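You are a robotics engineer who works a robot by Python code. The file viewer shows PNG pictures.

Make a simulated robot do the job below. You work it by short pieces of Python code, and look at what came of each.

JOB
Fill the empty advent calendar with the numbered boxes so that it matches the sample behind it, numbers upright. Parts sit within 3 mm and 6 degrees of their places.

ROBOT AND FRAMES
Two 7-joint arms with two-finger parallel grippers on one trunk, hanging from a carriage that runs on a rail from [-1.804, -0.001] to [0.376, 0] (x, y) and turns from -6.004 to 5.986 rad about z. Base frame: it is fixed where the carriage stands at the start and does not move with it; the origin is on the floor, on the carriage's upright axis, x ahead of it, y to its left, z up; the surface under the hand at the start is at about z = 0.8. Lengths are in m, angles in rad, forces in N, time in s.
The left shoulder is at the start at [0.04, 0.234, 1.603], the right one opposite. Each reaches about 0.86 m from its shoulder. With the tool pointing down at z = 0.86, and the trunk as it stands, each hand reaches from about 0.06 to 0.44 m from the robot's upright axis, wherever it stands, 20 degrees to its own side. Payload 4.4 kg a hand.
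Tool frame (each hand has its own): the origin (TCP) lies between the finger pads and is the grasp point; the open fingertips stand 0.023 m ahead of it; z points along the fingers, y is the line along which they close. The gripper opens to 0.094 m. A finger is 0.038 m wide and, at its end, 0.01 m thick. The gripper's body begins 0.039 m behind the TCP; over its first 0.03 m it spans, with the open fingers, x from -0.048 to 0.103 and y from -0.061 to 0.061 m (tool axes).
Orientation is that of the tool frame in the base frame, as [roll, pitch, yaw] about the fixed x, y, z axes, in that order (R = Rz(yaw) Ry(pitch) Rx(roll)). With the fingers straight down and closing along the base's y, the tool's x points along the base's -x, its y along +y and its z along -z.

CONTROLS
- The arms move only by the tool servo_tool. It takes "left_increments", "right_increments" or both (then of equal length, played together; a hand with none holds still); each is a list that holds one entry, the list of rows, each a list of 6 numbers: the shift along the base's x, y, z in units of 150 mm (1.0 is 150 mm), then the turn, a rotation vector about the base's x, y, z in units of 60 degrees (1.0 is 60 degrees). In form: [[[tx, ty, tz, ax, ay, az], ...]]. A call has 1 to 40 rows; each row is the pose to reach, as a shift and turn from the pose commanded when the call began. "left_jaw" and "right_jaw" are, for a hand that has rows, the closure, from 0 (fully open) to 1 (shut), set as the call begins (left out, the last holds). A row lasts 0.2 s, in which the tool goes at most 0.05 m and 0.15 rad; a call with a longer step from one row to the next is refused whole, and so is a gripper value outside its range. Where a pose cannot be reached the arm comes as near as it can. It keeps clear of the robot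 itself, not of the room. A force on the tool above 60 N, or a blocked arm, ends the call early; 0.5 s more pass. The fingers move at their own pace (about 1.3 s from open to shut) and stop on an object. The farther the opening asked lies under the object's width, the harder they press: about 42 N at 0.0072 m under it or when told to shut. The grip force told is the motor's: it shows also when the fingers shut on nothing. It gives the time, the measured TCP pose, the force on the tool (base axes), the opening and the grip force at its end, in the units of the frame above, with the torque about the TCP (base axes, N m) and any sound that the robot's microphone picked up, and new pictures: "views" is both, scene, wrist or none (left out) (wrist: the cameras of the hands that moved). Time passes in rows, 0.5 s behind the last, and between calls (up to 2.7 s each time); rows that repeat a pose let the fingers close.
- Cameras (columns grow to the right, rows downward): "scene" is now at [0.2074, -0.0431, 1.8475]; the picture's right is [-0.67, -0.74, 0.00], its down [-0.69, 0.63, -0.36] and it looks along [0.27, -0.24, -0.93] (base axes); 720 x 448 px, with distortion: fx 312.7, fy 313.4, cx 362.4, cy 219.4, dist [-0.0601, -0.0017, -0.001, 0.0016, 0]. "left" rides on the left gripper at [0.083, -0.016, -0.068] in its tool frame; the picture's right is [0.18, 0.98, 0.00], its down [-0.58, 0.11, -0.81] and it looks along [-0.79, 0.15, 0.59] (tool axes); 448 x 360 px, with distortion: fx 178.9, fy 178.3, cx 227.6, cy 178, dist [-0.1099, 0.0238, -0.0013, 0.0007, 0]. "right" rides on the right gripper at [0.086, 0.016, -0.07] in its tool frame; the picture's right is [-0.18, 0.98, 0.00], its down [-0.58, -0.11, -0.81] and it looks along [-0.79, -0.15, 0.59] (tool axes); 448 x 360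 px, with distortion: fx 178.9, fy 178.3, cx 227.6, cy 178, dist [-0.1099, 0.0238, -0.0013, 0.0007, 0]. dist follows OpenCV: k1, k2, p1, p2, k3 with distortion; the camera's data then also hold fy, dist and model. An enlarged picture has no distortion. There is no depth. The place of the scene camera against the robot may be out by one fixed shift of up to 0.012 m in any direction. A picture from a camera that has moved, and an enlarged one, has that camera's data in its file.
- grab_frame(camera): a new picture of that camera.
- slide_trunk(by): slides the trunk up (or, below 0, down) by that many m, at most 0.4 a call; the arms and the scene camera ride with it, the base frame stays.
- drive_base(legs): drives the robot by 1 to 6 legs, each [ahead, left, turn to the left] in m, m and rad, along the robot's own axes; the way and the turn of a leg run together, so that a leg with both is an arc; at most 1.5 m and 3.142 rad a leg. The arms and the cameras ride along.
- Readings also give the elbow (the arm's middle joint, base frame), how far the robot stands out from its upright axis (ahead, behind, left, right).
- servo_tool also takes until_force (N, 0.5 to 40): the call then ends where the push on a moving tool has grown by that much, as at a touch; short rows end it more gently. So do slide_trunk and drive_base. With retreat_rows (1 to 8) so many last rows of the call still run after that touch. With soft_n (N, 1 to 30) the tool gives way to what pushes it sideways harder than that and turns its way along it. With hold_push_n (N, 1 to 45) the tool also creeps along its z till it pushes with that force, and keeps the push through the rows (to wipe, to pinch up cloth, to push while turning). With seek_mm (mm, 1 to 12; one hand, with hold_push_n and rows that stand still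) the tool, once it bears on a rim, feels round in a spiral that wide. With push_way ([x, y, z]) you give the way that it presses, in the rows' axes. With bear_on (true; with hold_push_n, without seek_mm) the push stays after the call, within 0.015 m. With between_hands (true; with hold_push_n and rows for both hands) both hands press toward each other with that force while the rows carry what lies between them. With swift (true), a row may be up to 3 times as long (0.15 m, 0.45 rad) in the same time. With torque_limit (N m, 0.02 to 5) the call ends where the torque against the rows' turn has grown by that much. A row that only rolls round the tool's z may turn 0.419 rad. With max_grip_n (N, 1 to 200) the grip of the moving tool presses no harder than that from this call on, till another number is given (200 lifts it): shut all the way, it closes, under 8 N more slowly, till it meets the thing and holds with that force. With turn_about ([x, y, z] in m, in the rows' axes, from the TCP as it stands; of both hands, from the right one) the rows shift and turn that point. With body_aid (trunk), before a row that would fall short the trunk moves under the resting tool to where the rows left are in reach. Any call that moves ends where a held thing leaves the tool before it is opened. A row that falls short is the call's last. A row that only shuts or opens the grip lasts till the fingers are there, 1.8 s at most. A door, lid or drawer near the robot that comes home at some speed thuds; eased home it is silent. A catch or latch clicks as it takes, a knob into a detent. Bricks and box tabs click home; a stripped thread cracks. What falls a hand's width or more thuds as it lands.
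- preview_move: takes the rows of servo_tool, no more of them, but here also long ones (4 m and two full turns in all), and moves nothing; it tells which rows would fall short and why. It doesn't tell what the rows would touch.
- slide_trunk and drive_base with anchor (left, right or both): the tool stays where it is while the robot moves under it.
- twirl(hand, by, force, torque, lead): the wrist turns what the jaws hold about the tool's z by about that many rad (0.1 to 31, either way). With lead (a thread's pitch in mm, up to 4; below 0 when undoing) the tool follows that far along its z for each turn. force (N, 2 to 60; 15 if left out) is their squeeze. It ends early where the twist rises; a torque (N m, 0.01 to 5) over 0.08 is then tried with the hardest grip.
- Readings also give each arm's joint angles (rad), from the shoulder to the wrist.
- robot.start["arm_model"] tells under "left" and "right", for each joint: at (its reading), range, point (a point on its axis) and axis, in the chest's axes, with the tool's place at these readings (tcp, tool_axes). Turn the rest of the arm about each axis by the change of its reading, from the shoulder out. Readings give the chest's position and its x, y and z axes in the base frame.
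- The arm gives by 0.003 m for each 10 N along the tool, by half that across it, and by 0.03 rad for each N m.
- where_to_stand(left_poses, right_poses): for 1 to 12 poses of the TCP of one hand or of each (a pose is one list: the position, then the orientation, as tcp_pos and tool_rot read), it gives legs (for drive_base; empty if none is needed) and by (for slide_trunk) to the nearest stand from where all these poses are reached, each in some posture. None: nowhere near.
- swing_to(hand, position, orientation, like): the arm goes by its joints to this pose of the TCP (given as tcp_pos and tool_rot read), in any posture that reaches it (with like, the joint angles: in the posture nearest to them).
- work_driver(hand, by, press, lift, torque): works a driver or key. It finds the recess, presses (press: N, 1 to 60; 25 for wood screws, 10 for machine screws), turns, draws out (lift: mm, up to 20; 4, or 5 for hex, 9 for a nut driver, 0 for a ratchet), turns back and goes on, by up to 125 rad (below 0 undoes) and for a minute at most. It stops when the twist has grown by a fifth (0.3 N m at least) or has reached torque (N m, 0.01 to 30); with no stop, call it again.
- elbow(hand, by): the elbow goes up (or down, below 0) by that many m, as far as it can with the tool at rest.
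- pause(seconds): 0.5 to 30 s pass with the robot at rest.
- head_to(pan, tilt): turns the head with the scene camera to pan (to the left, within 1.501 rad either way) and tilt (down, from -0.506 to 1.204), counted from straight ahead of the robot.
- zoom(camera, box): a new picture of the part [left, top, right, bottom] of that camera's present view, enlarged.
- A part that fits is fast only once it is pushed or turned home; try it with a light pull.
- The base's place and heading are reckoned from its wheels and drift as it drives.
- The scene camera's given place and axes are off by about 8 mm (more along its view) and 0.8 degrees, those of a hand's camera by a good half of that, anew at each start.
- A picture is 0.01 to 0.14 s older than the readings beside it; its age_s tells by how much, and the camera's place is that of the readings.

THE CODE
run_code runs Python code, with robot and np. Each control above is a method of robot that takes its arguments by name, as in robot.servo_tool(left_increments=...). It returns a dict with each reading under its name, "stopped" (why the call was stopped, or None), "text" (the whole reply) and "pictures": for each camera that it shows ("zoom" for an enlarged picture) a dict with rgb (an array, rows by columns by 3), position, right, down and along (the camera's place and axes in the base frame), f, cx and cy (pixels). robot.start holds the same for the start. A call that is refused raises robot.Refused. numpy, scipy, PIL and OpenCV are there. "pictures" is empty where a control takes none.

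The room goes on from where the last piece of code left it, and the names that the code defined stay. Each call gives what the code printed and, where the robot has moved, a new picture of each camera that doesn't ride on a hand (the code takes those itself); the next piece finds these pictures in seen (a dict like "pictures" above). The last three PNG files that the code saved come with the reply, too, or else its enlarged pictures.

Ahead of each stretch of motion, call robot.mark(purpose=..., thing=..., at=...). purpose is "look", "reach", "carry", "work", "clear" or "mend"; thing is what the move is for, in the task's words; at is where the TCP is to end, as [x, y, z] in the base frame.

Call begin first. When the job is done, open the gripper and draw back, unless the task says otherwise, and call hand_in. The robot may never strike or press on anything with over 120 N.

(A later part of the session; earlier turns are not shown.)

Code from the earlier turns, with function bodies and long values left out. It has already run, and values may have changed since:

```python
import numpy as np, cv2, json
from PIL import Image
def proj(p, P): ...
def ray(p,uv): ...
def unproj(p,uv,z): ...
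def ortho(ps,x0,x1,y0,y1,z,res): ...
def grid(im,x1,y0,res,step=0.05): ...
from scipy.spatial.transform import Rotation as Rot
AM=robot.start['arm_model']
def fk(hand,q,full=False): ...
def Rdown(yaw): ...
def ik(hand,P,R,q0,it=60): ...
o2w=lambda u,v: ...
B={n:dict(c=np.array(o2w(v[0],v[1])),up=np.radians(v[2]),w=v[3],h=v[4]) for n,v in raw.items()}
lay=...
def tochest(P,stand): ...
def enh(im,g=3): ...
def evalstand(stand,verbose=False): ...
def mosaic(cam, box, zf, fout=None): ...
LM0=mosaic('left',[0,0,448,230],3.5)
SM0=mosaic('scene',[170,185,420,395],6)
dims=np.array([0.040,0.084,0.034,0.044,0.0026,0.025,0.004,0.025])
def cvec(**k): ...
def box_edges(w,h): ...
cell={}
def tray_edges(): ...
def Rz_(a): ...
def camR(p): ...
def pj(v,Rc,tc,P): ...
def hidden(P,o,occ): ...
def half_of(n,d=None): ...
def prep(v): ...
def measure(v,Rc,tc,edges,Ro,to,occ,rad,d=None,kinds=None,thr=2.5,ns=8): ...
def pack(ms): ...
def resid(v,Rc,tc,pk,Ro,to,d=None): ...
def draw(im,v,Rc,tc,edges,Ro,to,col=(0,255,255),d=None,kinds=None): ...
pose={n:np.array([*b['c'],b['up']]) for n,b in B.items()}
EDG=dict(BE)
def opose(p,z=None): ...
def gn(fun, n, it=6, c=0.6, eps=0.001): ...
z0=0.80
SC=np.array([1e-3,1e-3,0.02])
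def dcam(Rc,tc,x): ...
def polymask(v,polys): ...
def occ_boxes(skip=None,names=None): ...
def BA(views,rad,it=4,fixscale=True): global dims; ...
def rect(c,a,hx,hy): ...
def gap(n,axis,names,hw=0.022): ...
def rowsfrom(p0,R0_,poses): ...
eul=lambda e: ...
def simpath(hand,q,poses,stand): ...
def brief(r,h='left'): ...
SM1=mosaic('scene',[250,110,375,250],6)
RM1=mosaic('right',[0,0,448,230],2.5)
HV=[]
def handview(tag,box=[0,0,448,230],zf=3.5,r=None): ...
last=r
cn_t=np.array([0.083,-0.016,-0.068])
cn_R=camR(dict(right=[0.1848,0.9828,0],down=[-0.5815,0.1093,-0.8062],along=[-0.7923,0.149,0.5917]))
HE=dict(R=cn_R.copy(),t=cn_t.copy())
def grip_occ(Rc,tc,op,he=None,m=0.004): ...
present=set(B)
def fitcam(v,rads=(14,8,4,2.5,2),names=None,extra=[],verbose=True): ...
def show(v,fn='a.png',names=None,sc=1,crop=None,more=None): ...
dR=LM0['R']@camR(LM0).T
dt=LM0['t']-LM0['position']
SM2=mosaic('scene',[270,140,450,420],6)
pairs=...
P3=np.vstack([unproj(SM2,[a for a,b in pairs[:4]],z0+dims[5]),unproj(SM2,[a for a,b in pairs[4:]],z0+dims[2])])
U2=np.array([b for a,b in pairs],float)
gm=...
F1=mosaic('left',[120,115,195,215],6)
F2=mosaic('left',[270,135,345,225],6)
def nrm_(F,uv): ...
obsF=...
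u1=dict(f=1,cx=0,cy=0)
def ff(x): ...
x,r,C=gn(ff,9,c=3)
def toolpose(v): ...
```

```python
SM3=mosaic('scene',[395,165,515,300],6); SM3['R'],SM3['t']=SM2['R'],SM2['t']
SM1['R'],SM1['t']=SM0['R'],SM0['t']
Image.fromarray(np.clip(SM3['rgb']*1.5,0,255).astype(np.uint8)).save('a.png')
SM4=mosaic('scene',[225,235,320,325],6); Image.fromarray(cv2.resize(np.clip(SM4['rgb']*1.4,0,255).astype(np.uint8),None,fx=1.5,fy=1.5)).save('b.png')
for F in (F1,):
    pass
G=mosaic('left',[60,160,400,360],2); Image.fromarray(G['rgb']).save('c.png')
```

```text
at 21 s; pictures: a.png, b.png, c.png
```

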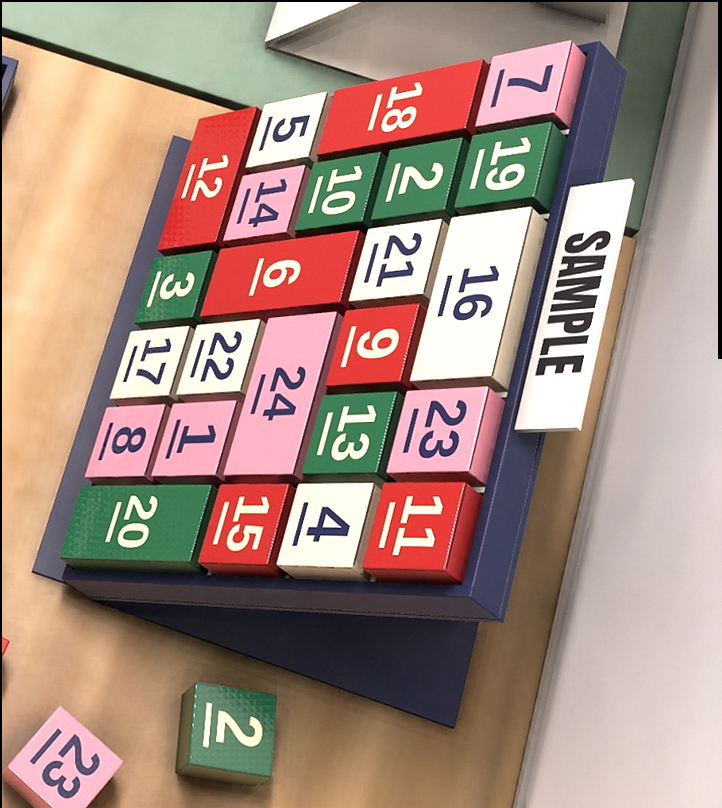

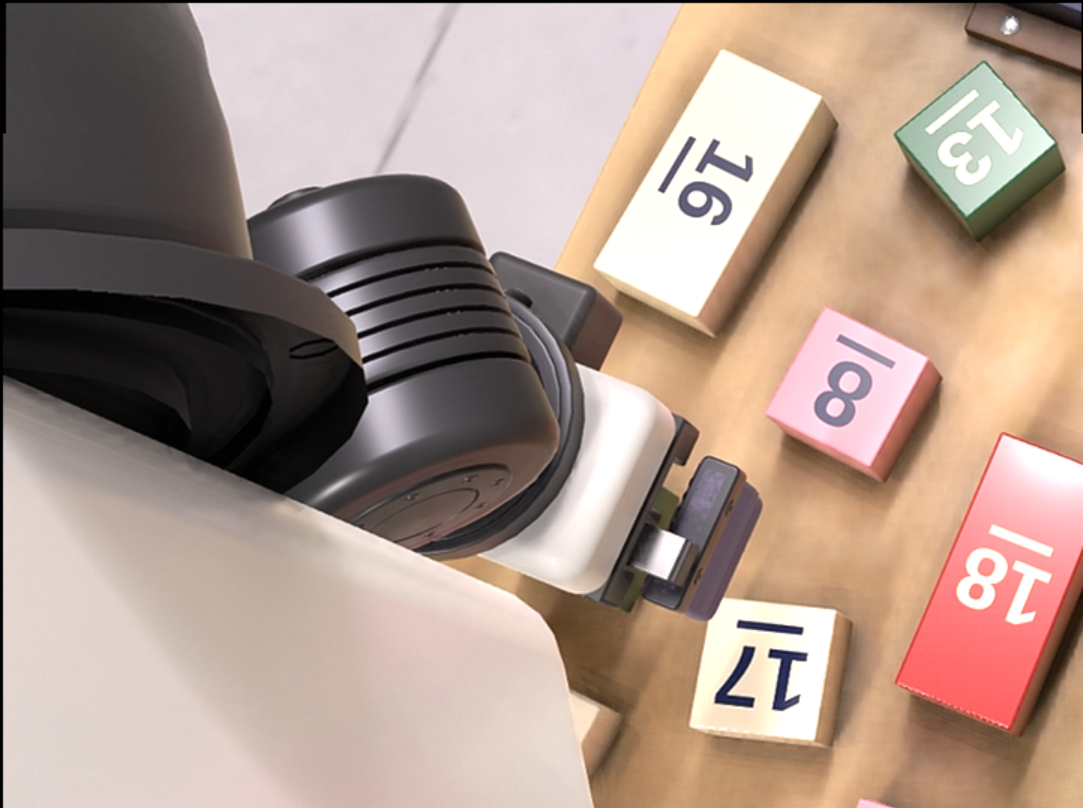

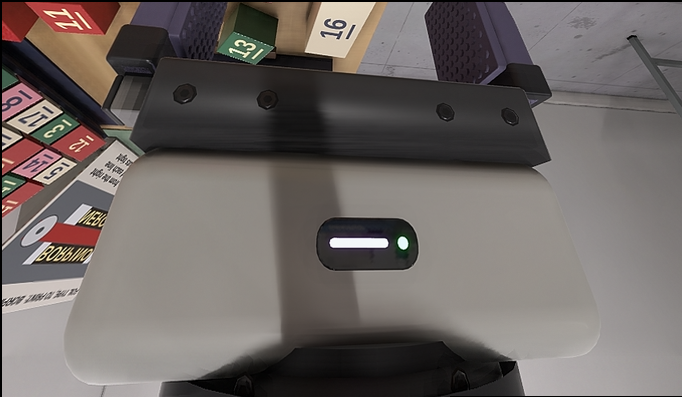

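```python
def rayv(v,uv): 
    d=v['R']@np.array([(uv[0]-v['cx'])/v['f'],(uv[1]-v['cy'])/v['f'],1]); return v['t'],d/np.linalg.norm(d)
def tri(*obs):
    A=np.zeros((3,3)); b=np.zeros(3)
    for v,uv in obs:
        o,d=rayv(v,uv); M=np.eye(3)-np.outer(d,d); A+=M; b+=M@o
    P=np.linalg.solve(A,b); return np.round(P,4),[round(float(np.linalg.norm(np.cross(P-rayv(v,uv)[0],rayv(v,uv)[1]))*1000),1) for v,uv in obs]
print('11 tr',tri((SM1,(455,398)),(SM3,(452,570))))
print('frame top back',tri((SM1,(512,391)),(SM3,(503,620))))
print('frame top front',tri((SM1,(474,396)),(SM3,(468,597))))
print('frame bot front',tri((SM1,(316,680)),(SM3,(63,580))))
print('card',tri((SM1,(417,262)),(SM3,(582,429))))
print('disp',tri((SM0,(1256,886)),(SM2,(176,1493))))
RM1['R'],RM1['t']=camR(RM1),np.array(RM1['position'])
print('mailer corner',tri((SM0,(1375,732)),(SM2,(645,1648))))
s0=dict(R=SM0['R'],t=SM0['t'],f=312.7,cx=362.4,cy=219.4)
print('mailer top',tri((s0,(437.3,255.6)),(RM1,(283,458))), tri((SM0,(1256,886)),(RM1,(773,168))))
# order and orientation
upT=np.degrees(pose['T'][2]); ups={n:np.degrees(pose[n][2]) for n in B}
q70={}
STAND=(0.2169,-0.9076,1.4734)
def q7at(c):
    P,Rzz=tochest([c[0],c[1],0.87],STAND); q,e,pts=ik('left',P,Rzz.T@Rdown(np.pi+STAND[1]),AM['left']['at'],it=40); return q[6]
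def cellpos(n):
    c,r=lay[n]; return pose['T'][:2]+Rz_(pose['T'][2])[:2,:2]@np.array([(2-r)*dims[3],(2.5-c)*dims[3]])
opts={}
for n in B:
    o=[]; a=q7at(pose[n][:2]); b=q7at(cellpos(n))
    for pp in (-90,0,90,180,270,360):
        psp=pp+upT+90; k=int(round((pp+90)/90))%4   # tool x relative to number's up, in quarter turns
        if B[n]['h']==2 and k%2==1: continue
        if B[n]['w']==2 and k%2==0: continue
        for w_ in (-360,0,360):
            ps=ups[n]+k*90+w_
            if abs(a+np.radians(ps-128))<2.65 and abs(b+np.radians(psp-128))<2.65 and abs(ps-psp)<200: o.append((ps,psp,k))
    opts[n]=o; print(n,round(a,2),round(b,2),[(round(p),round(q_)) for p,q_,k in o])
```

```text
11 tr (array([ 0.639 , -0.2758,  0.9981]), [0.8, 0.8])
frame top back (array([ 0.6339, -0.307 ,  0.9744]), [0.0, 0.0])
frame top front (array([ 0.6236, -0.2785,  1.0178]), [1.1, 1.1])
frame bot front (array([ 0.62  , -0.139 ,  0.8644]), [0.0, 0.0])
card (array([ 0.7132, -0.3121,  1.0033]), [0.8, 0.8])
disp (array([ 0.2426, -0.033 ,  1.0948]), [39.9, 39.9])
mailer corner (array([ 0.231 , -0.1749,  0.7999]), [0.4, 0.4])
mailer top (array([ 0.2252, -0.3203,  1.0757]), [5.6, 5.6]) (array([ 0.2186, -0.0758,  0.7622]), [1.8, 1.8])
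2 0.41 -0.2 [(11, -1), (101, 89), (191, 179)]
12 0.6 -0.43 [(208, 179)]
14 0.95 -0.31 [(-18, -1), (72, 89), (162, 179)]
23 0.44 0.09 [(-24, -1), (66, 89), (156, 179), (246, 269)]
15 0.64 0.06 [(-27, -1), (63, 89), (153, 179)]
1 0.86 -0.08 [(25, -1), (115, 89), (205, 179)]
6 0.38 -0.19 [(172, 89)]
21 0.53 -0.11 [(-7, -1), (83, 89), (173, 179)]
11 0.34 0.16 [(2, -1), (92, 89), (182, 179)]
4 0.45 0.12 [(94, -1), (184, 89)]
10 0.57 -0.25 [(-21, 89), (69, 179), (159, 269)]
20 0.75 -0.06 [(-3, 89), (177, 269)]
5 0.23 -0.41 [(163, 89), (253, 179)]
18 0.51 -0.33 [(-1, 89), (179, 269)]
7 0.73 -0.28 [(3, 89), (93, 179), (183, 269)]
9 0.88 -0.03 [(15, -1), (105, 89), (195, 179)]
13 0.16 0.04 [(-29, -1), (61, 89), (151, 179), (241, 269)]
8 0.37 -0.17 [(-6, 89), (84, 179), (174, 269)]
17 0.64 -0.23 [(14, 89), (104, 179), (194, 269)]
24 0.99 -0.04 [(176, -1), (-4, 179)]
16 0.1 -0.03 [(-6, -1), (174, 179)]
19 0.53 -0.17 [(1, -1), (91, 89), (181, 179)]
22 0.81 -0.14 [(-5, 89), (85, 179), (175, 269)]
3 1.03 -0.3 [(13, -1), (103, 89), (193, 179)]
at 21 s; pictures: none, as the robot has not moved
```

```python
import random
ban={2:lambda p:abs(p-191)>5,14:lambda p:abs(p+18)>5,23:lambda p:p<0 or p>200,1:lambda p:p>180,9:lambda p:p>180,20:lambda p:p>90,19:lambda p:p<170,3:lambda p:p>180}
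O={n:[o for o in opts[n] if not(n in ban and ban[n](o[0]))] for n in B}
def nbrs(n,k):
    s=set()
    for (c,r),m in cell.items():
        if m==n:
            for d in (1,-1):
                q=(c+d,r) if k%2==0 else (c,r+d)
                if q in cell and cell[q]!=n: s.add(cell[q])
    return s
NB={(n,k):nbrs(n,k) for n in B for k in range(4)}
G={(n,ax,m):min(gap(n,ax,[m])) for n in B for ax in (0,1) for m in pose if m!=n}
TIGHT={(n,ax):[(m,G[n,ax,m]) for m in pose if m!=n and G[n,ax,m]<0.027] for n in B for ax in (0,1)}
CP={n:cellpos(n) for n in B}
def cost(order,ch):
    done=set(); c=0; pp=180; pos=pose[19][:2]; drops=[]
    for n in order:
        ps,psp,k=O[n][ch[n]]
        d=np.hypot(*(pose[n][:2]-pos)); c+=max(d/0.2,abs(ps-pp)/40)+abs(ps-pp)/200
        c+=max(np.hypot(*(pose[n][:2]-CP[n]))/0.2,abs(ps-psp)/40)
        if NB[n,k]&done: c+=3 if n not in (2,14) else 5; drops.append(n)
        for m,g in TIGHT[n,(k+1)%2]:
            if m not in done: c+=(0.027-g)*700
        done.add(n); pp=psp; pos=CP[n]
    return c,drops
best=None
for rep in range(4):
    random.seed(rep); order=[19]+random.sample([n for n in B if n!=19],23); ch={n:0 for n in B}; c,_=cost(order,ch)
    for it in range(40000):
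        T=2*(0.02)**(it/40000); o2=order[:]; c2=dict(ch)
        if random.random()<0.7:
            n=o2.pop(random.randrange(1,24)); o2.insert(random.randrange(1,24),n)
        else: n=random.choice(order)
        if random.random()<0.6: c2[n]=random.randrange(len(O[n]))
        cc,dr=cost(o2,c2)
        if cc<c or random.random()<np.exp((c-cc)/T): order,ch,c=o2,c2,cc
        if best is None or c<best[0]: best=(c,order[:],dict(ch))
    print(c)
c,ORDER,ch=best; print(c,cost(ORDER,ch)[1])
PLAN={n:O[n][ch[n]] for n in B}; done=set()
for n in ORDER:
    ps,psp,k=PLAN[n]; print(n,round(ps),round(psp),k,'drop' if NB[n,k]&done else '',np.round(np.array(gap(n,(k+1)%2,[m for m in pose if m not in done]))*1000)); done.add(n)
```

```text
125.47917831565155
123.6853764372856
123.3515764038625
123.47536059119223
123.1709378450089 [23, 20, 22, 24, 16, 10, 2, 12]
19 181 179 3  [  31. 1000.]
4 184 89 2  [29. 37.]
9 105 89 2  [  24. 1000.]
11 92 89 2  [57. 88.]
1 25 -1 1  [ 104. 1000.]
3 13 -1 1  [  33. 1000.]
8 -6 89 2  [32. 36.]
17 104 179 3  [ 58. 142.]
13 151 179 3  [197.  59.]
21 173 179 3  [39. 41.]
5 163 89 2  [62. 95.]
23 66 89 2 drop [ 50. 235.]
15 63 89 2  [  64. 1000.]
7 93 179 3  [1000.   32.]
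6 172 89 2  [242. 106.]
20 -3 89 2 drop [207. 155.]
22 85 179 3 drop [1000.  119.]
24 176 -1 1 drop [1000 1000]
16 -6 -1 1 drop [ 385. 1000.]
14 -18 -1 1  [1000.  228.]
18 -1 89 2  [  35. 1000.]
10 69 179 3 drop [1000 1000]
2 191 179 3 drop [1000 1000]
12 208 179 3 drop [1000 1000]
at 21 s; pictures: none, as the robot has not moved
```

```python
ALLV=[SM0,SM1,SM2,SM3,LM0]+HV
M0=np.array([0.42,0.16,0.8])
def rescale(s):
    global dims
    dims=dims*s
    for n in pose: pose[n][:2]=M0[:2]+(pose[n][:2]-M0[:2])*s
    for v in {id(v):v for v in ALLV+HV}.values(): v['t']=M0+(v['t']-M0)*s
rescale(44.5/44.0); print(np.round(dims*1000,2))
# base = Wt + WR (map - M0)
W=dict(R=Rot.from_rotvec(np.radians([0.05,-0.1,0.73])).as_matrix(),t=None)
Rt,tt=toolpose(HV[1]); W['t']=HV[1]['tcp']-W['R']@(tt-M0)
m2b=lambda p:W['t']+W['R']@(np.array(p)-M0)
b2m=lambda p:M0+W['R'].T@(np.array(p)-W['t'])
print(W['t'],[np.round((m2b(toolpose(v)[1])-v['tcp'])*1000,2) for v in HV])
cmd=dict(p=np.array(last['left_tcp_pos']),R=eul(last['left_tool_rot']),psi=179.6)
def Rtool(psi,tilt=0):
    # psi: heading of the tool's x (deg); tilt>0 leans the wrist toward the camera side
    return Rdown(np.radians(psi))@Rot.from_rotvec([0,-np.radians(tilt),0]).as_matrix()
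def timed(P,Rs_,vmax,amax=0.014,wmax=0.135,aw=0.06):
    ds=np.linalg.norm(np.diff(P,axis=0),axis=1); da=np.array([np.linalg.norm(Rot.from_matrix(Rs_[i+1]@Rs_[i].T).as_rotvec()) for i in range(len(P)-1)])
    u=np.maximum(np.hypot(ds,da*0.3),1e-9)
    lim=np.minimum(vmax[:-1]*u/np.maximum(ds,1e-9),wmax*u/np.maximum(da,1e-9))
    vv=np.r_[0,np.minimum(lim[:-1],lim[1:]),0]
    for i in range(1,len(vv)): vv[i]=min(vv[i],np.sqrt(vv[i-1]**2+2*amax*u[i-1]))
    for i in range(len(vv)-2,-1,-1): vv[i]=min(vv[i],np.sqrt(vv[i+1]**2+2*amax*u[i]))
    T=np.r_[0,np.cumsum(2*u/(vv[:-1]+vv[1:]))]; n=int(np.ceil(T[-1]))
    out=[]
    for t in np.linspace(0,T[-1],n+1)[1:]:
        f=np.interp(t,T,np.arange(len(T))); i=min(int(f),len(T)-2); a=f-i
        out.append((P[i]*(1-a)+P[i+1]*a,Rot.from_rotvec(Rot.from_matrix(Rs_[i+1]@Rs_[i].T).as_rotvec()*a).as_matrix()@Rs_[i]))
    return out
def arc(p1,R1,psi1,zc0=None,zc1=None,zt=None,via=None):
    # straight up to zc0, over at zt, straight down from zc1; the hand turns on the way over
    p0,R0_,psi0=cmd['p'],cmd['R'],cmd['psi']
    a=np.r_[p0[:2],max(p0[2],zc0 or 0)]; b=np.r_[p1[:2],max(p1[2],zc1 or 0)]; zt=max(zt or 0,a[2],b[2])
    t=np.linspace(0,1,161); s=t**3*(10-15*t+6*t*t) 
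    base=a[2]+(b[2]-a[2])*s; bump=1-np.abs(2*t-1)**4
    xy=a[:2]+(b[:2]-a[:2])*s[:,None]
    if via is not None: xy=xy+np.sin(np.pi*s)[:,None]*np.array(via)
    mid=np.c_[xy,base+(zt-base)*bump]
    E0=Rz_(-np.radians(psi0))@R0_; E1=Rz_(-np.radians(psi1))@R1; rv=Rot.from_matrix(E1@E0.T).as_rotvec()
    Rm=[Rz_(np.radians(psi0+(psi1-psi0)*k))@Rot.from_rotvec(rv*k).as_matrix()@E0 for k in s]
    up=np.linspace(p0,a,21)[:-1] if a[2]-p0[2]>1e-4 else np.zeros((0,3)); dn=np.linspace(b,p1,21)[1:] if b[2]-p1[2]>1e-4 else np.zeros((0,3))
    P=np.vstack([up,mid,dn]); RR=[R0_]*len(up)+Rm+[R1]*len(dn)
    vm=np.r_[np.full(len(up),0.02),0.02+0.025*np.clip(np.minimum(s,1-s)*np.linalg.norm(b-a)/0.03,0,1),np.full(len(dn),0.016)]
    return timed(P,RR,vm)
def go(poses,psi=None,jaw=None,hold=0,**kw):
    global last
    rows=rowsfrom(cmd['p'],cmd['R'],list(poses)+[poses[-1]]*hold)
    # keep the turn continuous past half a turn
    for i in range(1,len(rows)):
        a=np.array(rows[i][3:]); b=np.array(rows[i-1][3:]); na=np.linalg.norm(a)
        if na>1e-6:
            alt=a*(1-6/na)
            if np.linalg.norm(alt-b)<np.linalg.norm(a-b): rows[i][3:]=alt.tolist()
    if jaw is not None: kw['left_jaw']=float(jaw)
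    r=robot.servo_tool(left_increments=[rows],**kw); last=r
    if r['stopped'] is None: cmd['p'],cmd['R']=np.array(poses[-1][0]),poses[-1][1]
    else: cmd['p'],cmd['R']=np.array(r['left_tcp_pos']),eul(r['left_tool_rot'])
    if psi is not None: cmd['psi']=psi
    print('rows',len(rows),'t',r['clock'],'stop',r['stopped'],'pos',r['left_tcp_pos'],'err',np.round((np.array(r['left_tcp_pos'])-poses[-1][0])*1000,1),np.round(np.degrees(Rot.from_matrix(eul(r['left_tool_rot'])@poses[-1][1].T).as_rotvec()),2),'F',r['left_force'],'open',r['left_opening'],r['left_finger_force'],'q',np.round(r['left_joint angles'],2))
    extra=[k for k in r if k not in robot.start and 'joints allow' not in k]
    if extra: print({k:r[k] for k in extra})
    return r
GD=0.008; JOPEN=1-0.055/0.0943
def grasp_pose(n,tilt=0,gd=GD,xoff=0):
    k=PLAN[n][2]; psi=np.degrees(pose[n][2])+90*k; psi+=360*round((PLAN[n][0]-psi)/360)
    R=Rtool(psi,tilt); tip=np.array([*pose[n][:2],z0+dims[2]-gd])+xoff*Rtool(psi)[:,0]
    return tip-R[:,2]*0.023,R,psi
pm_,Rm_,psi=grasp_pose(19)
robot.mark(purpose='reach',thing='box 19',at=m2b(pm_).tolist())
ps=arc(m2b(pm_),W['R']@Rm_,psi,zc1=0.875)
r=go(ps,psi,jaw=JOPEN)
v=handview('g19'); 
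def initview(v):
    Rt=W['R'].T@v['Rt']; tt=b2m(v['tcp']); v['R']=Rt@HE['R']; v['t']=tt+Rt@HE['t']
initview(v); fitcam(v,(10,5,3,2)); HV.append(v)
Rt,tt=toolpose(v); print('tool-target mm',np.round((tt-pm_)*1000,2),np.round(np.degrees(Rot.from_matrix(Rt@Rm_.T).as_rotvec()),2))
show(v)
```

```text
[39.51 83.77 33.36 44.5   2.74 26.22  5.12 25.52]
[0.41931816 0.15242149 0.79811186] [array([ 0.13, -0.34,  0.02]), array([0., 0., 0.])]
rows 6 t 22.8 stop None pos [0.4159, 0.1687, 0.8537] err [-1.9 -2.5  7.2] [-1.39 -0.29 -0.23] F [-3.8, -1.8, 23.9] open 0.0551 0.9 q [-0.97 -0.08  0.15  1.89  0.12 -0.91  0.72]
g19 n 180 med 0.15 inl 0.94
tool-target mm [-0.76 -1.05  7.84] [-1.29 -0.23 -0.16]
at 23 s; pictures: scene, a.png
```

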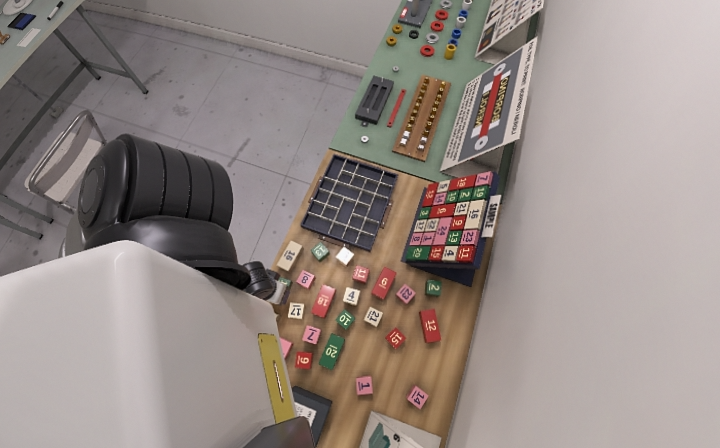

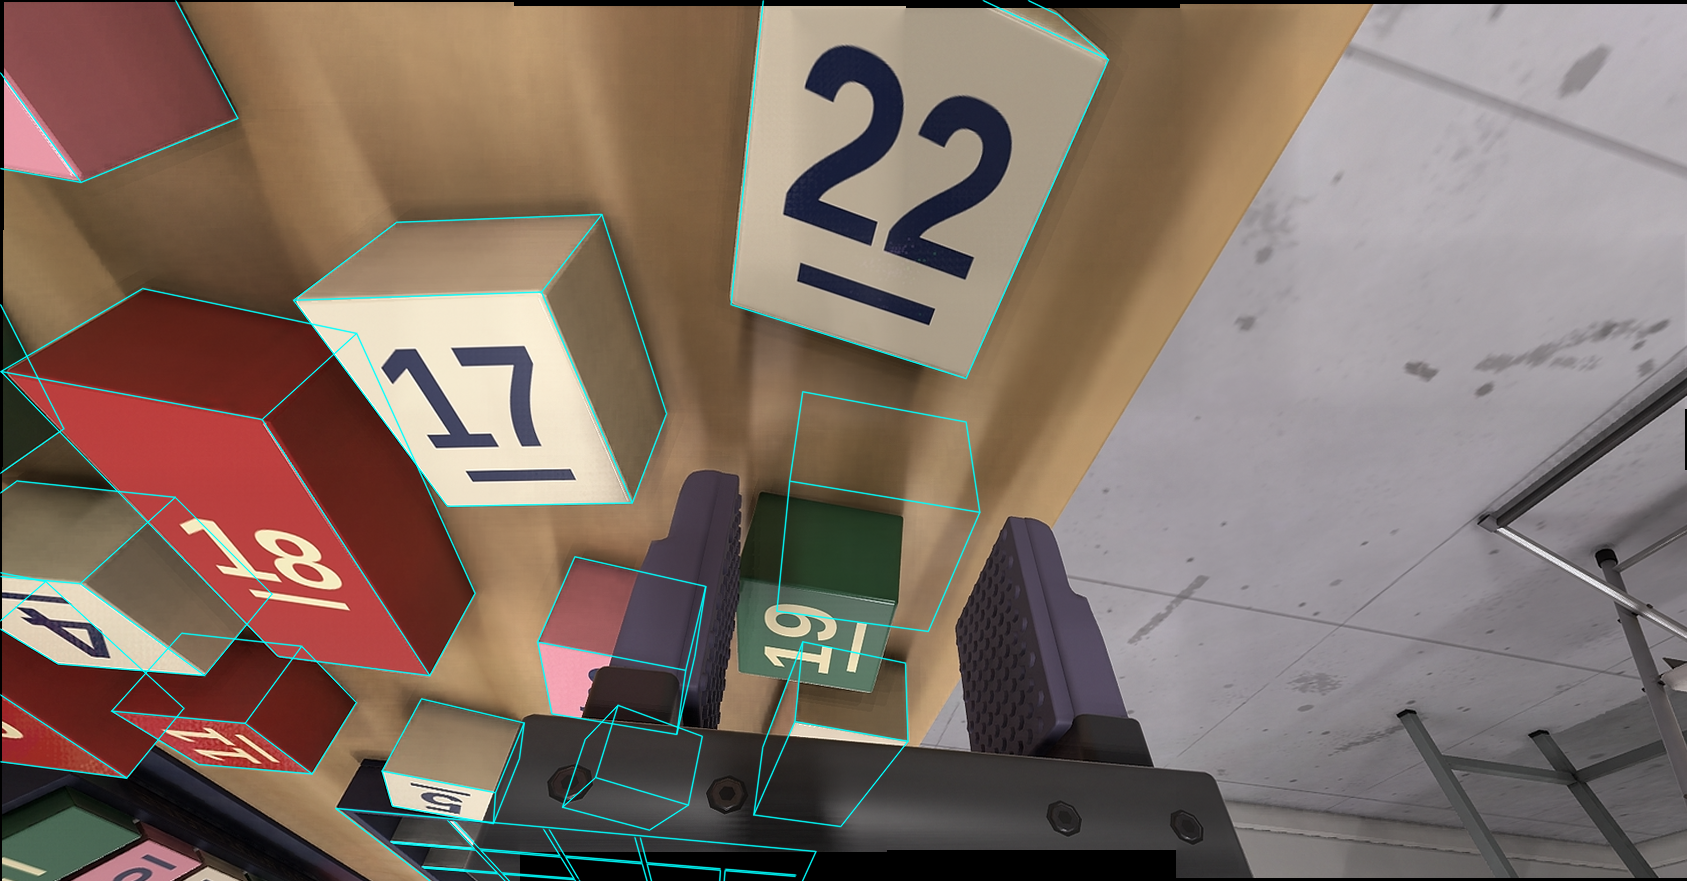

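```python
for p,R in ps: print(np.round(p,4),np.round(Rot.from_matrix(R).as_euler('xyz'),3))
print(last['text'])
a=mosaic('left',[180,110,300,210],6); Image.fromarray(np.clip(cv2.resize(a['rgb'],None,fx=1.5,fy=1.5)*1.3,0,255).astype(np.uint8)).save('a.png')
SM4=mosaic('scene',[225,235,320,325],6); Image.fromarray(cv2.resize(np.clip(SM4['rgb']*1.2,0,255).astype(np.uint8),None,fx=1.5,fy=1.5)).save('b.png')
def hit(v,uv,z):
    o,d=rayv(v,uv); return o+d*(z-o[2])/d[2]
for uv,z in (((760,491),0.8),((903,516),0.8),((739,579),0.8334),((895,602),0.8334),((739,671),0.8334),((872,692),0.8334)): print(np.round(hit(v,uv,z),4))
print(pose[19],tt)
```

```text
[0.4197 0.1644 0.9132] [-3.14   0.    -3.133]
[0.4179 0.1709 0.903 ] [ 3.141e+00  2.000e-03 -3.109e+00]
[0.4178 0.1712 0.8841] [ 3.141e+00  2.000e-03 -3.108e+00]
[0.4178 0.1712 0.8674] [ 3.141e+00  2.000e-03 -3.108e+00]
[0.4178 0.1712 0.8527] [ 3.141e+00  2.000e-03 -3.108e+00]
[0.4178 0.1712 0.8465] [ 3.141e+00  2.000e-03 -3.108e+00]
clock: 22.8
left_tcp_pos: [0.4159, 0.1687, 0.8537]
left_tool_rot: [-3.118, 0.006, -3.112]
left_force: [-3.8, -1.8, 23.9]
left_wrist_torque: [-0.72, -0.29, -0.13]
left_opening: 0.0551
left_finger_force: 0.9
left_joint angles: [-0.967, -0.075, 0.148, 1.894, 0.115, -0.909, 0.721]
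left_elbow: [0.2274, 0.3242, 1.2362]
right_tcp_pos: [0.0083, -0.1016, 0.9612]
right_tool_rot: [-3.06, -0.494, 2.074]
right_force: [0.9, -0.4, -0.1]
right_wrist_torque: [-0.02, 0.02, -0.01]
right_opening: 0.0936
right_finger_force: 0.1
right_joint angles: [-1.018, 0.031, -0.051, 2.217, -0.002, -1.702, 0.201]
right_elbow: [-0.137, 0.0558, 1.249]
left joints allow a turn about the tool's z of: [6.283, -0.175]
trunk travel left (down, up): [-0.61, 0.16]
robot x, y, heading: [0.2175, 0.0002, -0.912]
stands out: [0.235, 0.33, 0.313, 0.296]
chest position: [0.2169, 0.0008, 1.4738]
chest axes: [[0.6157, -0.788, -0.0002], [0.788, 0.6157, 0.0001], [0.0, -0.0002, 1.0]]
head pan, tilt: [1.251, 1.199]
[0.4297 0.1508 0.8   ]
[0.4295 0.1907 0.8   ]
[0.4296 0.1498 0.8334]
[0.4292 0.1878 0.8334]
[0.4676 0.1511 0.8334]
[0.4695 0.1909 0.8334]
[ 0.41885273  0.17880765 -1.55010416] [0.41809378 0.1777571  0.8562    ]
at 23 s; pictures: a.png, b.png
```

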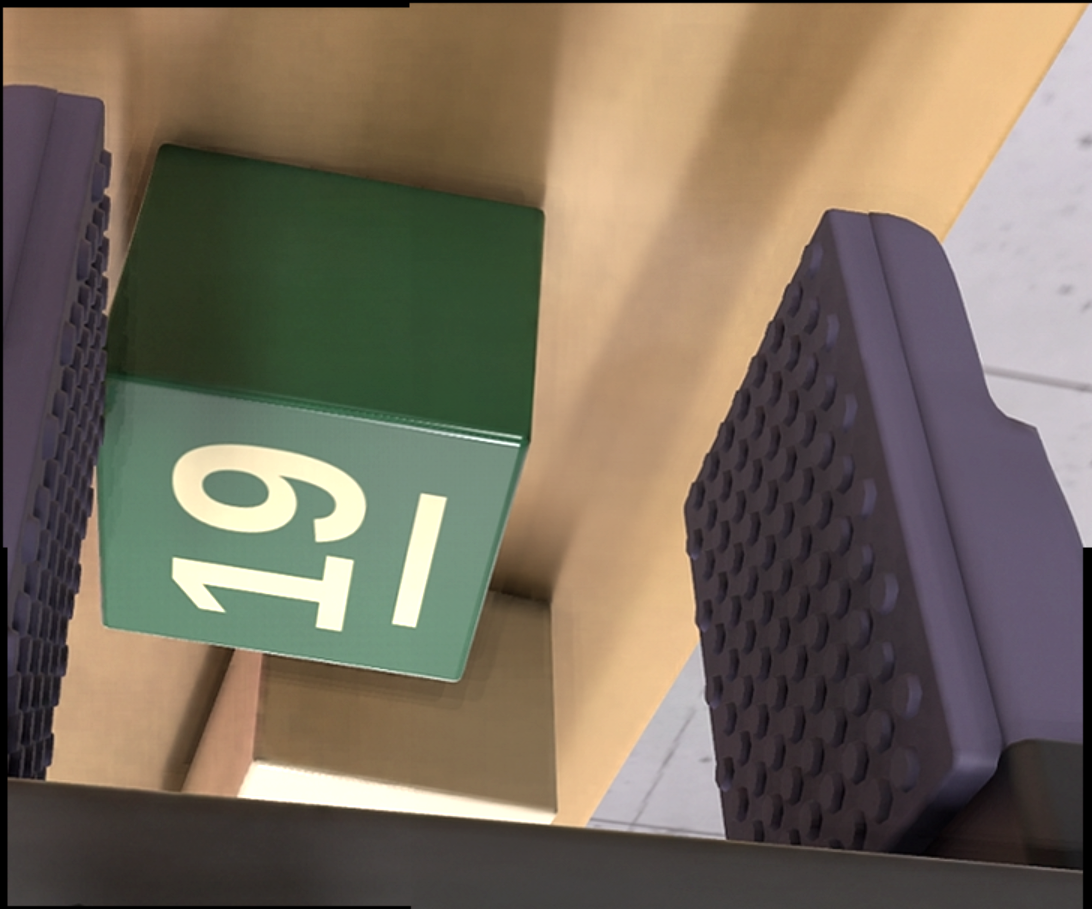

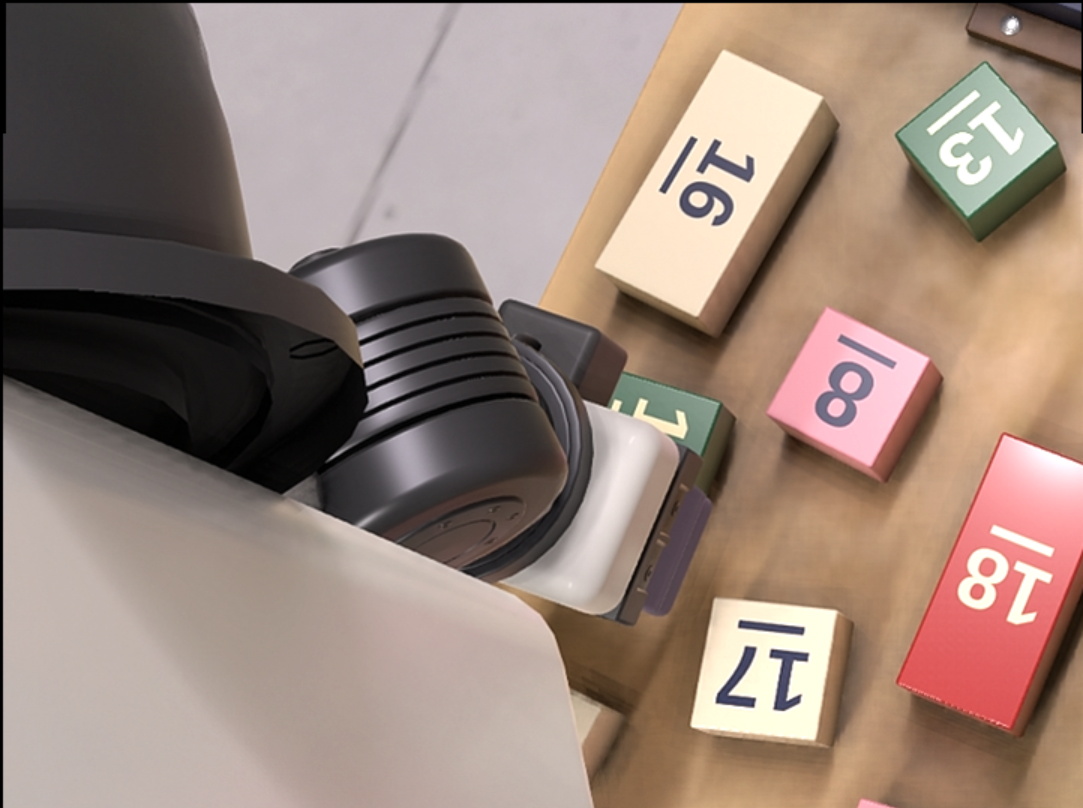

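```python
def fitbox(v,n,rads=(6,3,2),z=None,occ=None):
    go_=grip_occ(v['R'],v['t'],v['open']) if v['cam']=='left' else []
    p=pose[n].copy(); z=ZB.get(n,z0) if z is None else z
    for rad in rads:
        pk=pack(measure(v,v['R'],v['t'],EDG[n],*opose(p,z),occ_boxes(n,present)+go_,rad))
        if pk is None: return p,0,0
        x,r,C=gn(lambda x:(resid(v,v['R'],v['t'],pk,*opose(p+x*SC,z)),x*0.2),3,c=max(0.6,rad/4)); p=p+x*SC
    return p,len(r),float((np.abs(r)<1).mean())
ZB={}
HV.pop()
pose[19]=np.array([0.4493,0.1705,np.radians(-90)]); print(fitbox(v,19)); pose[19]=fitbox(v,19)[0]
HOV=0.018
pm_,Rm_,psi=grasp_pose(19)
robot.mark(purpose='mend',thing='box 19, which has shifted',at=m2b(pm_).tolist())
ps=arc(m2b(pm_+[0,0,HOV]),W['R']@Rm_,psi,zc0=0.862,zt=0.868)
r=go(ps,psi)
v=handview('h19'); initview(v); fitcam(v,(8,4,2.5,2),names=[n for n in present if n!=19]+['T']); 
p,nn,inl=fitbox(v,19); print(np.round((p-pose[19])/SC,2),nn,inl); pose[19]=p; HV.append(v)
Rt,tt=toolpose(v); print('tool-target mm',np.round((tt-pm_)*1000,2),np.round(np.degrees(Rot.from_matrix(Rt@Rm_.T).as_rotvec()),2))
show(v)
```

```text
(array([ 0.44936452,  0.17026209, -1.56593536]), 19, 0.8947368421052632)
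rows 4 t 23.8 stop None pos [0.4462, 0.1618, 0.8651] err [-2.2 -1.2  0.6] [ 0.04  0.22 -0.  ] F [-0.3, 0.3, 0.6] open 0.0553 0.1 q [-0.92 -0.04  0.17  1.94  0.13 -1.02  0.72]
h19 n 148 med 0.23 inl 0.92
[-0.87  1.85  2.13] 29 0.8620689655172413
tool-target mm [-1.26 -0.78 19.28] [0.08 0.28 0.14]
at 24 s; pictures: scene, a.png
```

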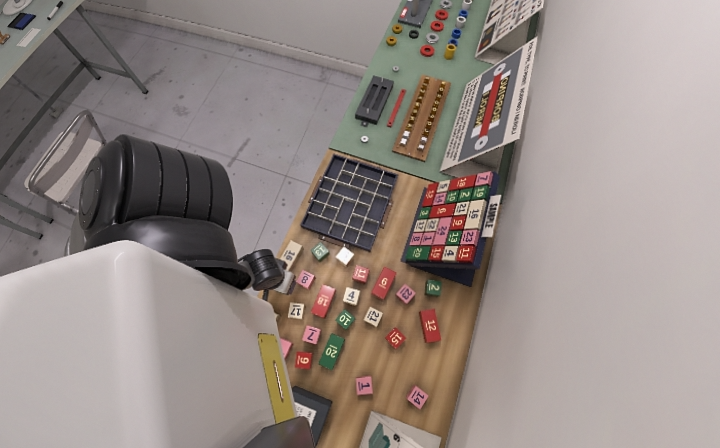

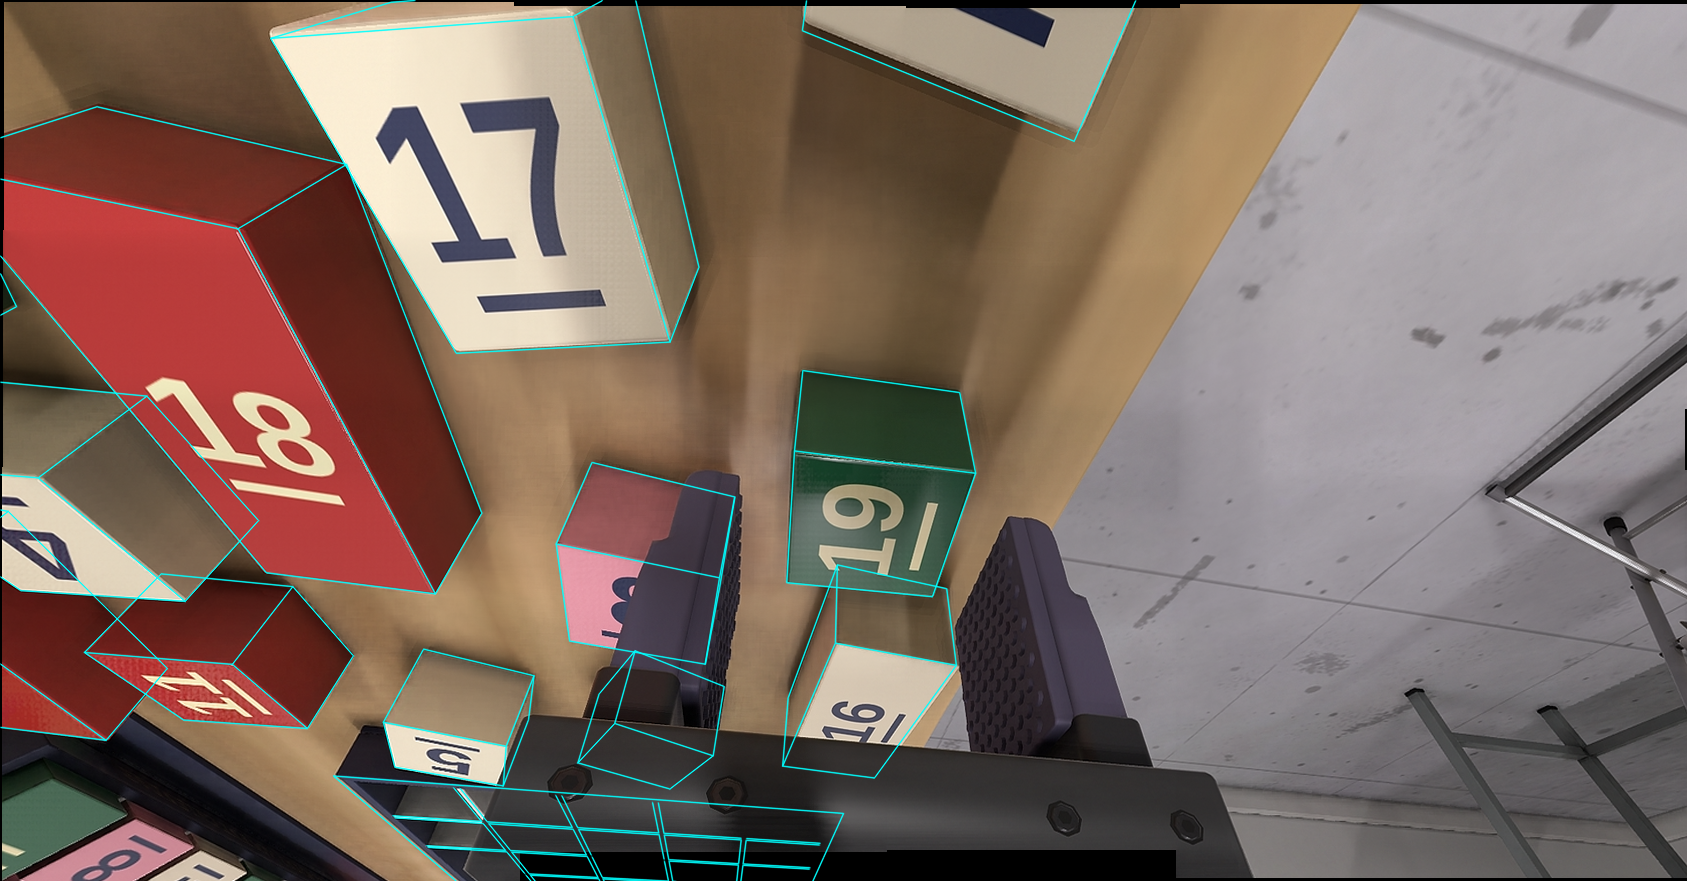

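```python
LOG=[]
def logerr(tag): LOG.append((tag,cmd['p'].copy(),cmd['psi'],np.array(last['left_tcp_pos'])-cmd['p'],Rot.from_matrix(eul(last['left_tool_rot'])@cmd['R'].T).as_rotvec()))
logerr('h19')
def rel(v,p_m,R_m):
    Rt,tt=toolpose(v)
    return cmd['p']+W['R']@(p_m-tt), W['R']@R_m@Rt.T@W['R'].T@cmd['R']
def line(p1,R1,fr):
    rv=Rot.from_matrix(R1@cmd['R'].T).as_rotvec(); out=[]
    for fxy,fz in fr: out.append((cmd['p']+(p1-cmd['p'])*[fxy,fxy,fz],Rot.from_rotvec(rv*fxy).as_matrix()@cmd['R']))
    return out
pm_,Rm_,psi=grasp_pose(19)
robot.mark(purpose='reach',thing='box 19',at=m2b(pm_).tolist())
p1,R1=rel(v,pm_,Rm_)
r=go(line(p1,R1,[(0.7,0.25),(1,0.5),(1,0.78),(1,1)]),psi,until_force=6)
assert r['stopped'] is None
r=go([(cmd['p'],cmd['R'])],jaw=1,max_grip_n=15)
v=handview('c19'); initview(v); fitcam(v,(8,4,2.5,2),names=[n for n in present if n!=19]+['T']); 
Rt,tt=toolpose(v); print('tool-target mm',np.round((tt-pm_)*1000,2),np.round(np.degrees(Rot.from_matrix(Rt@Rm_.T).as_rotvec()),2))
p,nn,inl=fitbox(v,19); print(np.round((p-pose[19])/SC,2),nn,inl); pose[19]=p; HV.append(v); logerr('c19')
show(v)
```

```text
rows 4 t 25.1 stop stopped in row 4 (left hand): the force on the tool changed by as much as was asked; the commanded pose now lies on the row's line, as far along as the tool got pos [0.4487, 0.1651, 0.8583] err [-0.1 -0.6 13. ] [-0.06  0.03 -0.23] F [-0.1, -0.4, 2.4] open 0.0553 0.1 q [-0.91 -0.05  0.18  1.91  0.13 -1.    0.74]
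{'stopped in row 4 (left hand)': "the force on the tool changed by as much as was asked; the commanded pose now lies on the row's line, as far along as the tool got"}
Traceback (most recent call last):
  File "code29", line 16, in <module>
    assert r['stopped'] is None
           ^^^^^^^^^^^^^^^^^^^^
AssertionError
at 25 s; pictures: scene
```

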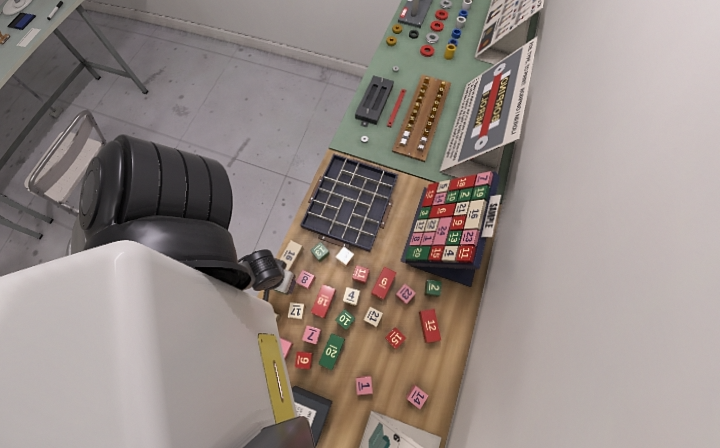

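```python
v=handview('t19'); initview(v); fitcam(v,(8,4,2.5,2),names=[n for n in present if n!=19]+['T']); 
Rt,tt=toolpose(v); print('tool-target mm',np.round((tt-pm_)*1000,2),np.round(np.degrees(Rot.from_matrix(Rt@Rm_.T).as_rotvec()),2))
for n in (19,8,17):
    p,nn,inl=fitbox(v,n); print(n,np.round((p-pose[n])/SC,2),nn,inl)
show(v); print(last['text'])
print((rect(pose[8][:2],pose[8][2],*half_of(8)[:2])-tt[:2])@Rt[:2,:2]*1000)
SM4=mosaic('scene',[245,235,320,305],6); Image.fromarray(cv2.resize(np.clip(SM4['rgb']*1.2,0,255).astype(np.uint8),None,fx=2,fy=2)).save('b.png')
```

```text
t19 n 157 med 0.2 inl 0.97
tool-target mm [1.68 0.21 9.9 ] [-0.13 -0.11 -0.25]
19 [ 0.13 -0.63  0.5 ] 38 0.9473684210526315
8 [0.2  0.1  0.28] 11 1.0
17 [ 0.04  0.01 -0.09] 32 1.0
clock: 25.1
left_tcp_pos: [0.4487, 0.1651, 0.8583]
left_tool_rot: [-3.14, 0.006, -3.088]
left_force: [-0.1, -0.4, 2.4]
left_wrist_torque: [-0.06, -0.02, 0.02]
left_opening: 0.0553
left_finger_force: 0.1
left_joint angles: [-0.913, -0.051, 0.185, 1.906, 0.134, -0.998, 0.737]
left_elbow: [0.2427, 0.3227, 1.2216]
right_tcp_pos: [0.0086, -0.1016, 0.9607]
right_tool_rot: [-3.06, -0.494, 2.074]
right_force: [0.1, -0.8, 0.0]
right_wrist_torque: [-0.02, -0.03, 0.04]
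right_opening: 0.0936
right_finger_force: 0.2
right_joint angles: [-1.018, 0.033, -0.051, 2.22, -0.002, -1.703, 0.201]
right_elbow: [-0.1391, 0.0546, 1.2517]
left joints allow a turn about the tool's z of: [6.283, -0.349]
trunk travel left (down, up): [-0.61, 0.16]
robot x, y, heading: [0.2175, 0.0002, -0.912]
stands out: [0.235, 0.331, 0.334, 0.296]
chest position: [0.217, 0.0007, 1.4734]
chest axes: [[0.6157, -0.788, 0.0], [0.788, 0.6157, 0.0], [0.0, 0.0, 1.0]]
head pan, tilt: [1.251, 1.199]
stopped in row 4 (left hand): the force on the tool changed by as much as was asked; the commanded pose now lies on the row's line, as far along as the tool got
[[-12.70377667 -76.32449199]
 [-51.73772869 -82.43559004]
 [-57.84900427 -43.40165973]
 [-18.81505225 -37.29056169]]
at 25 s; pictures: a.png, b.png
```

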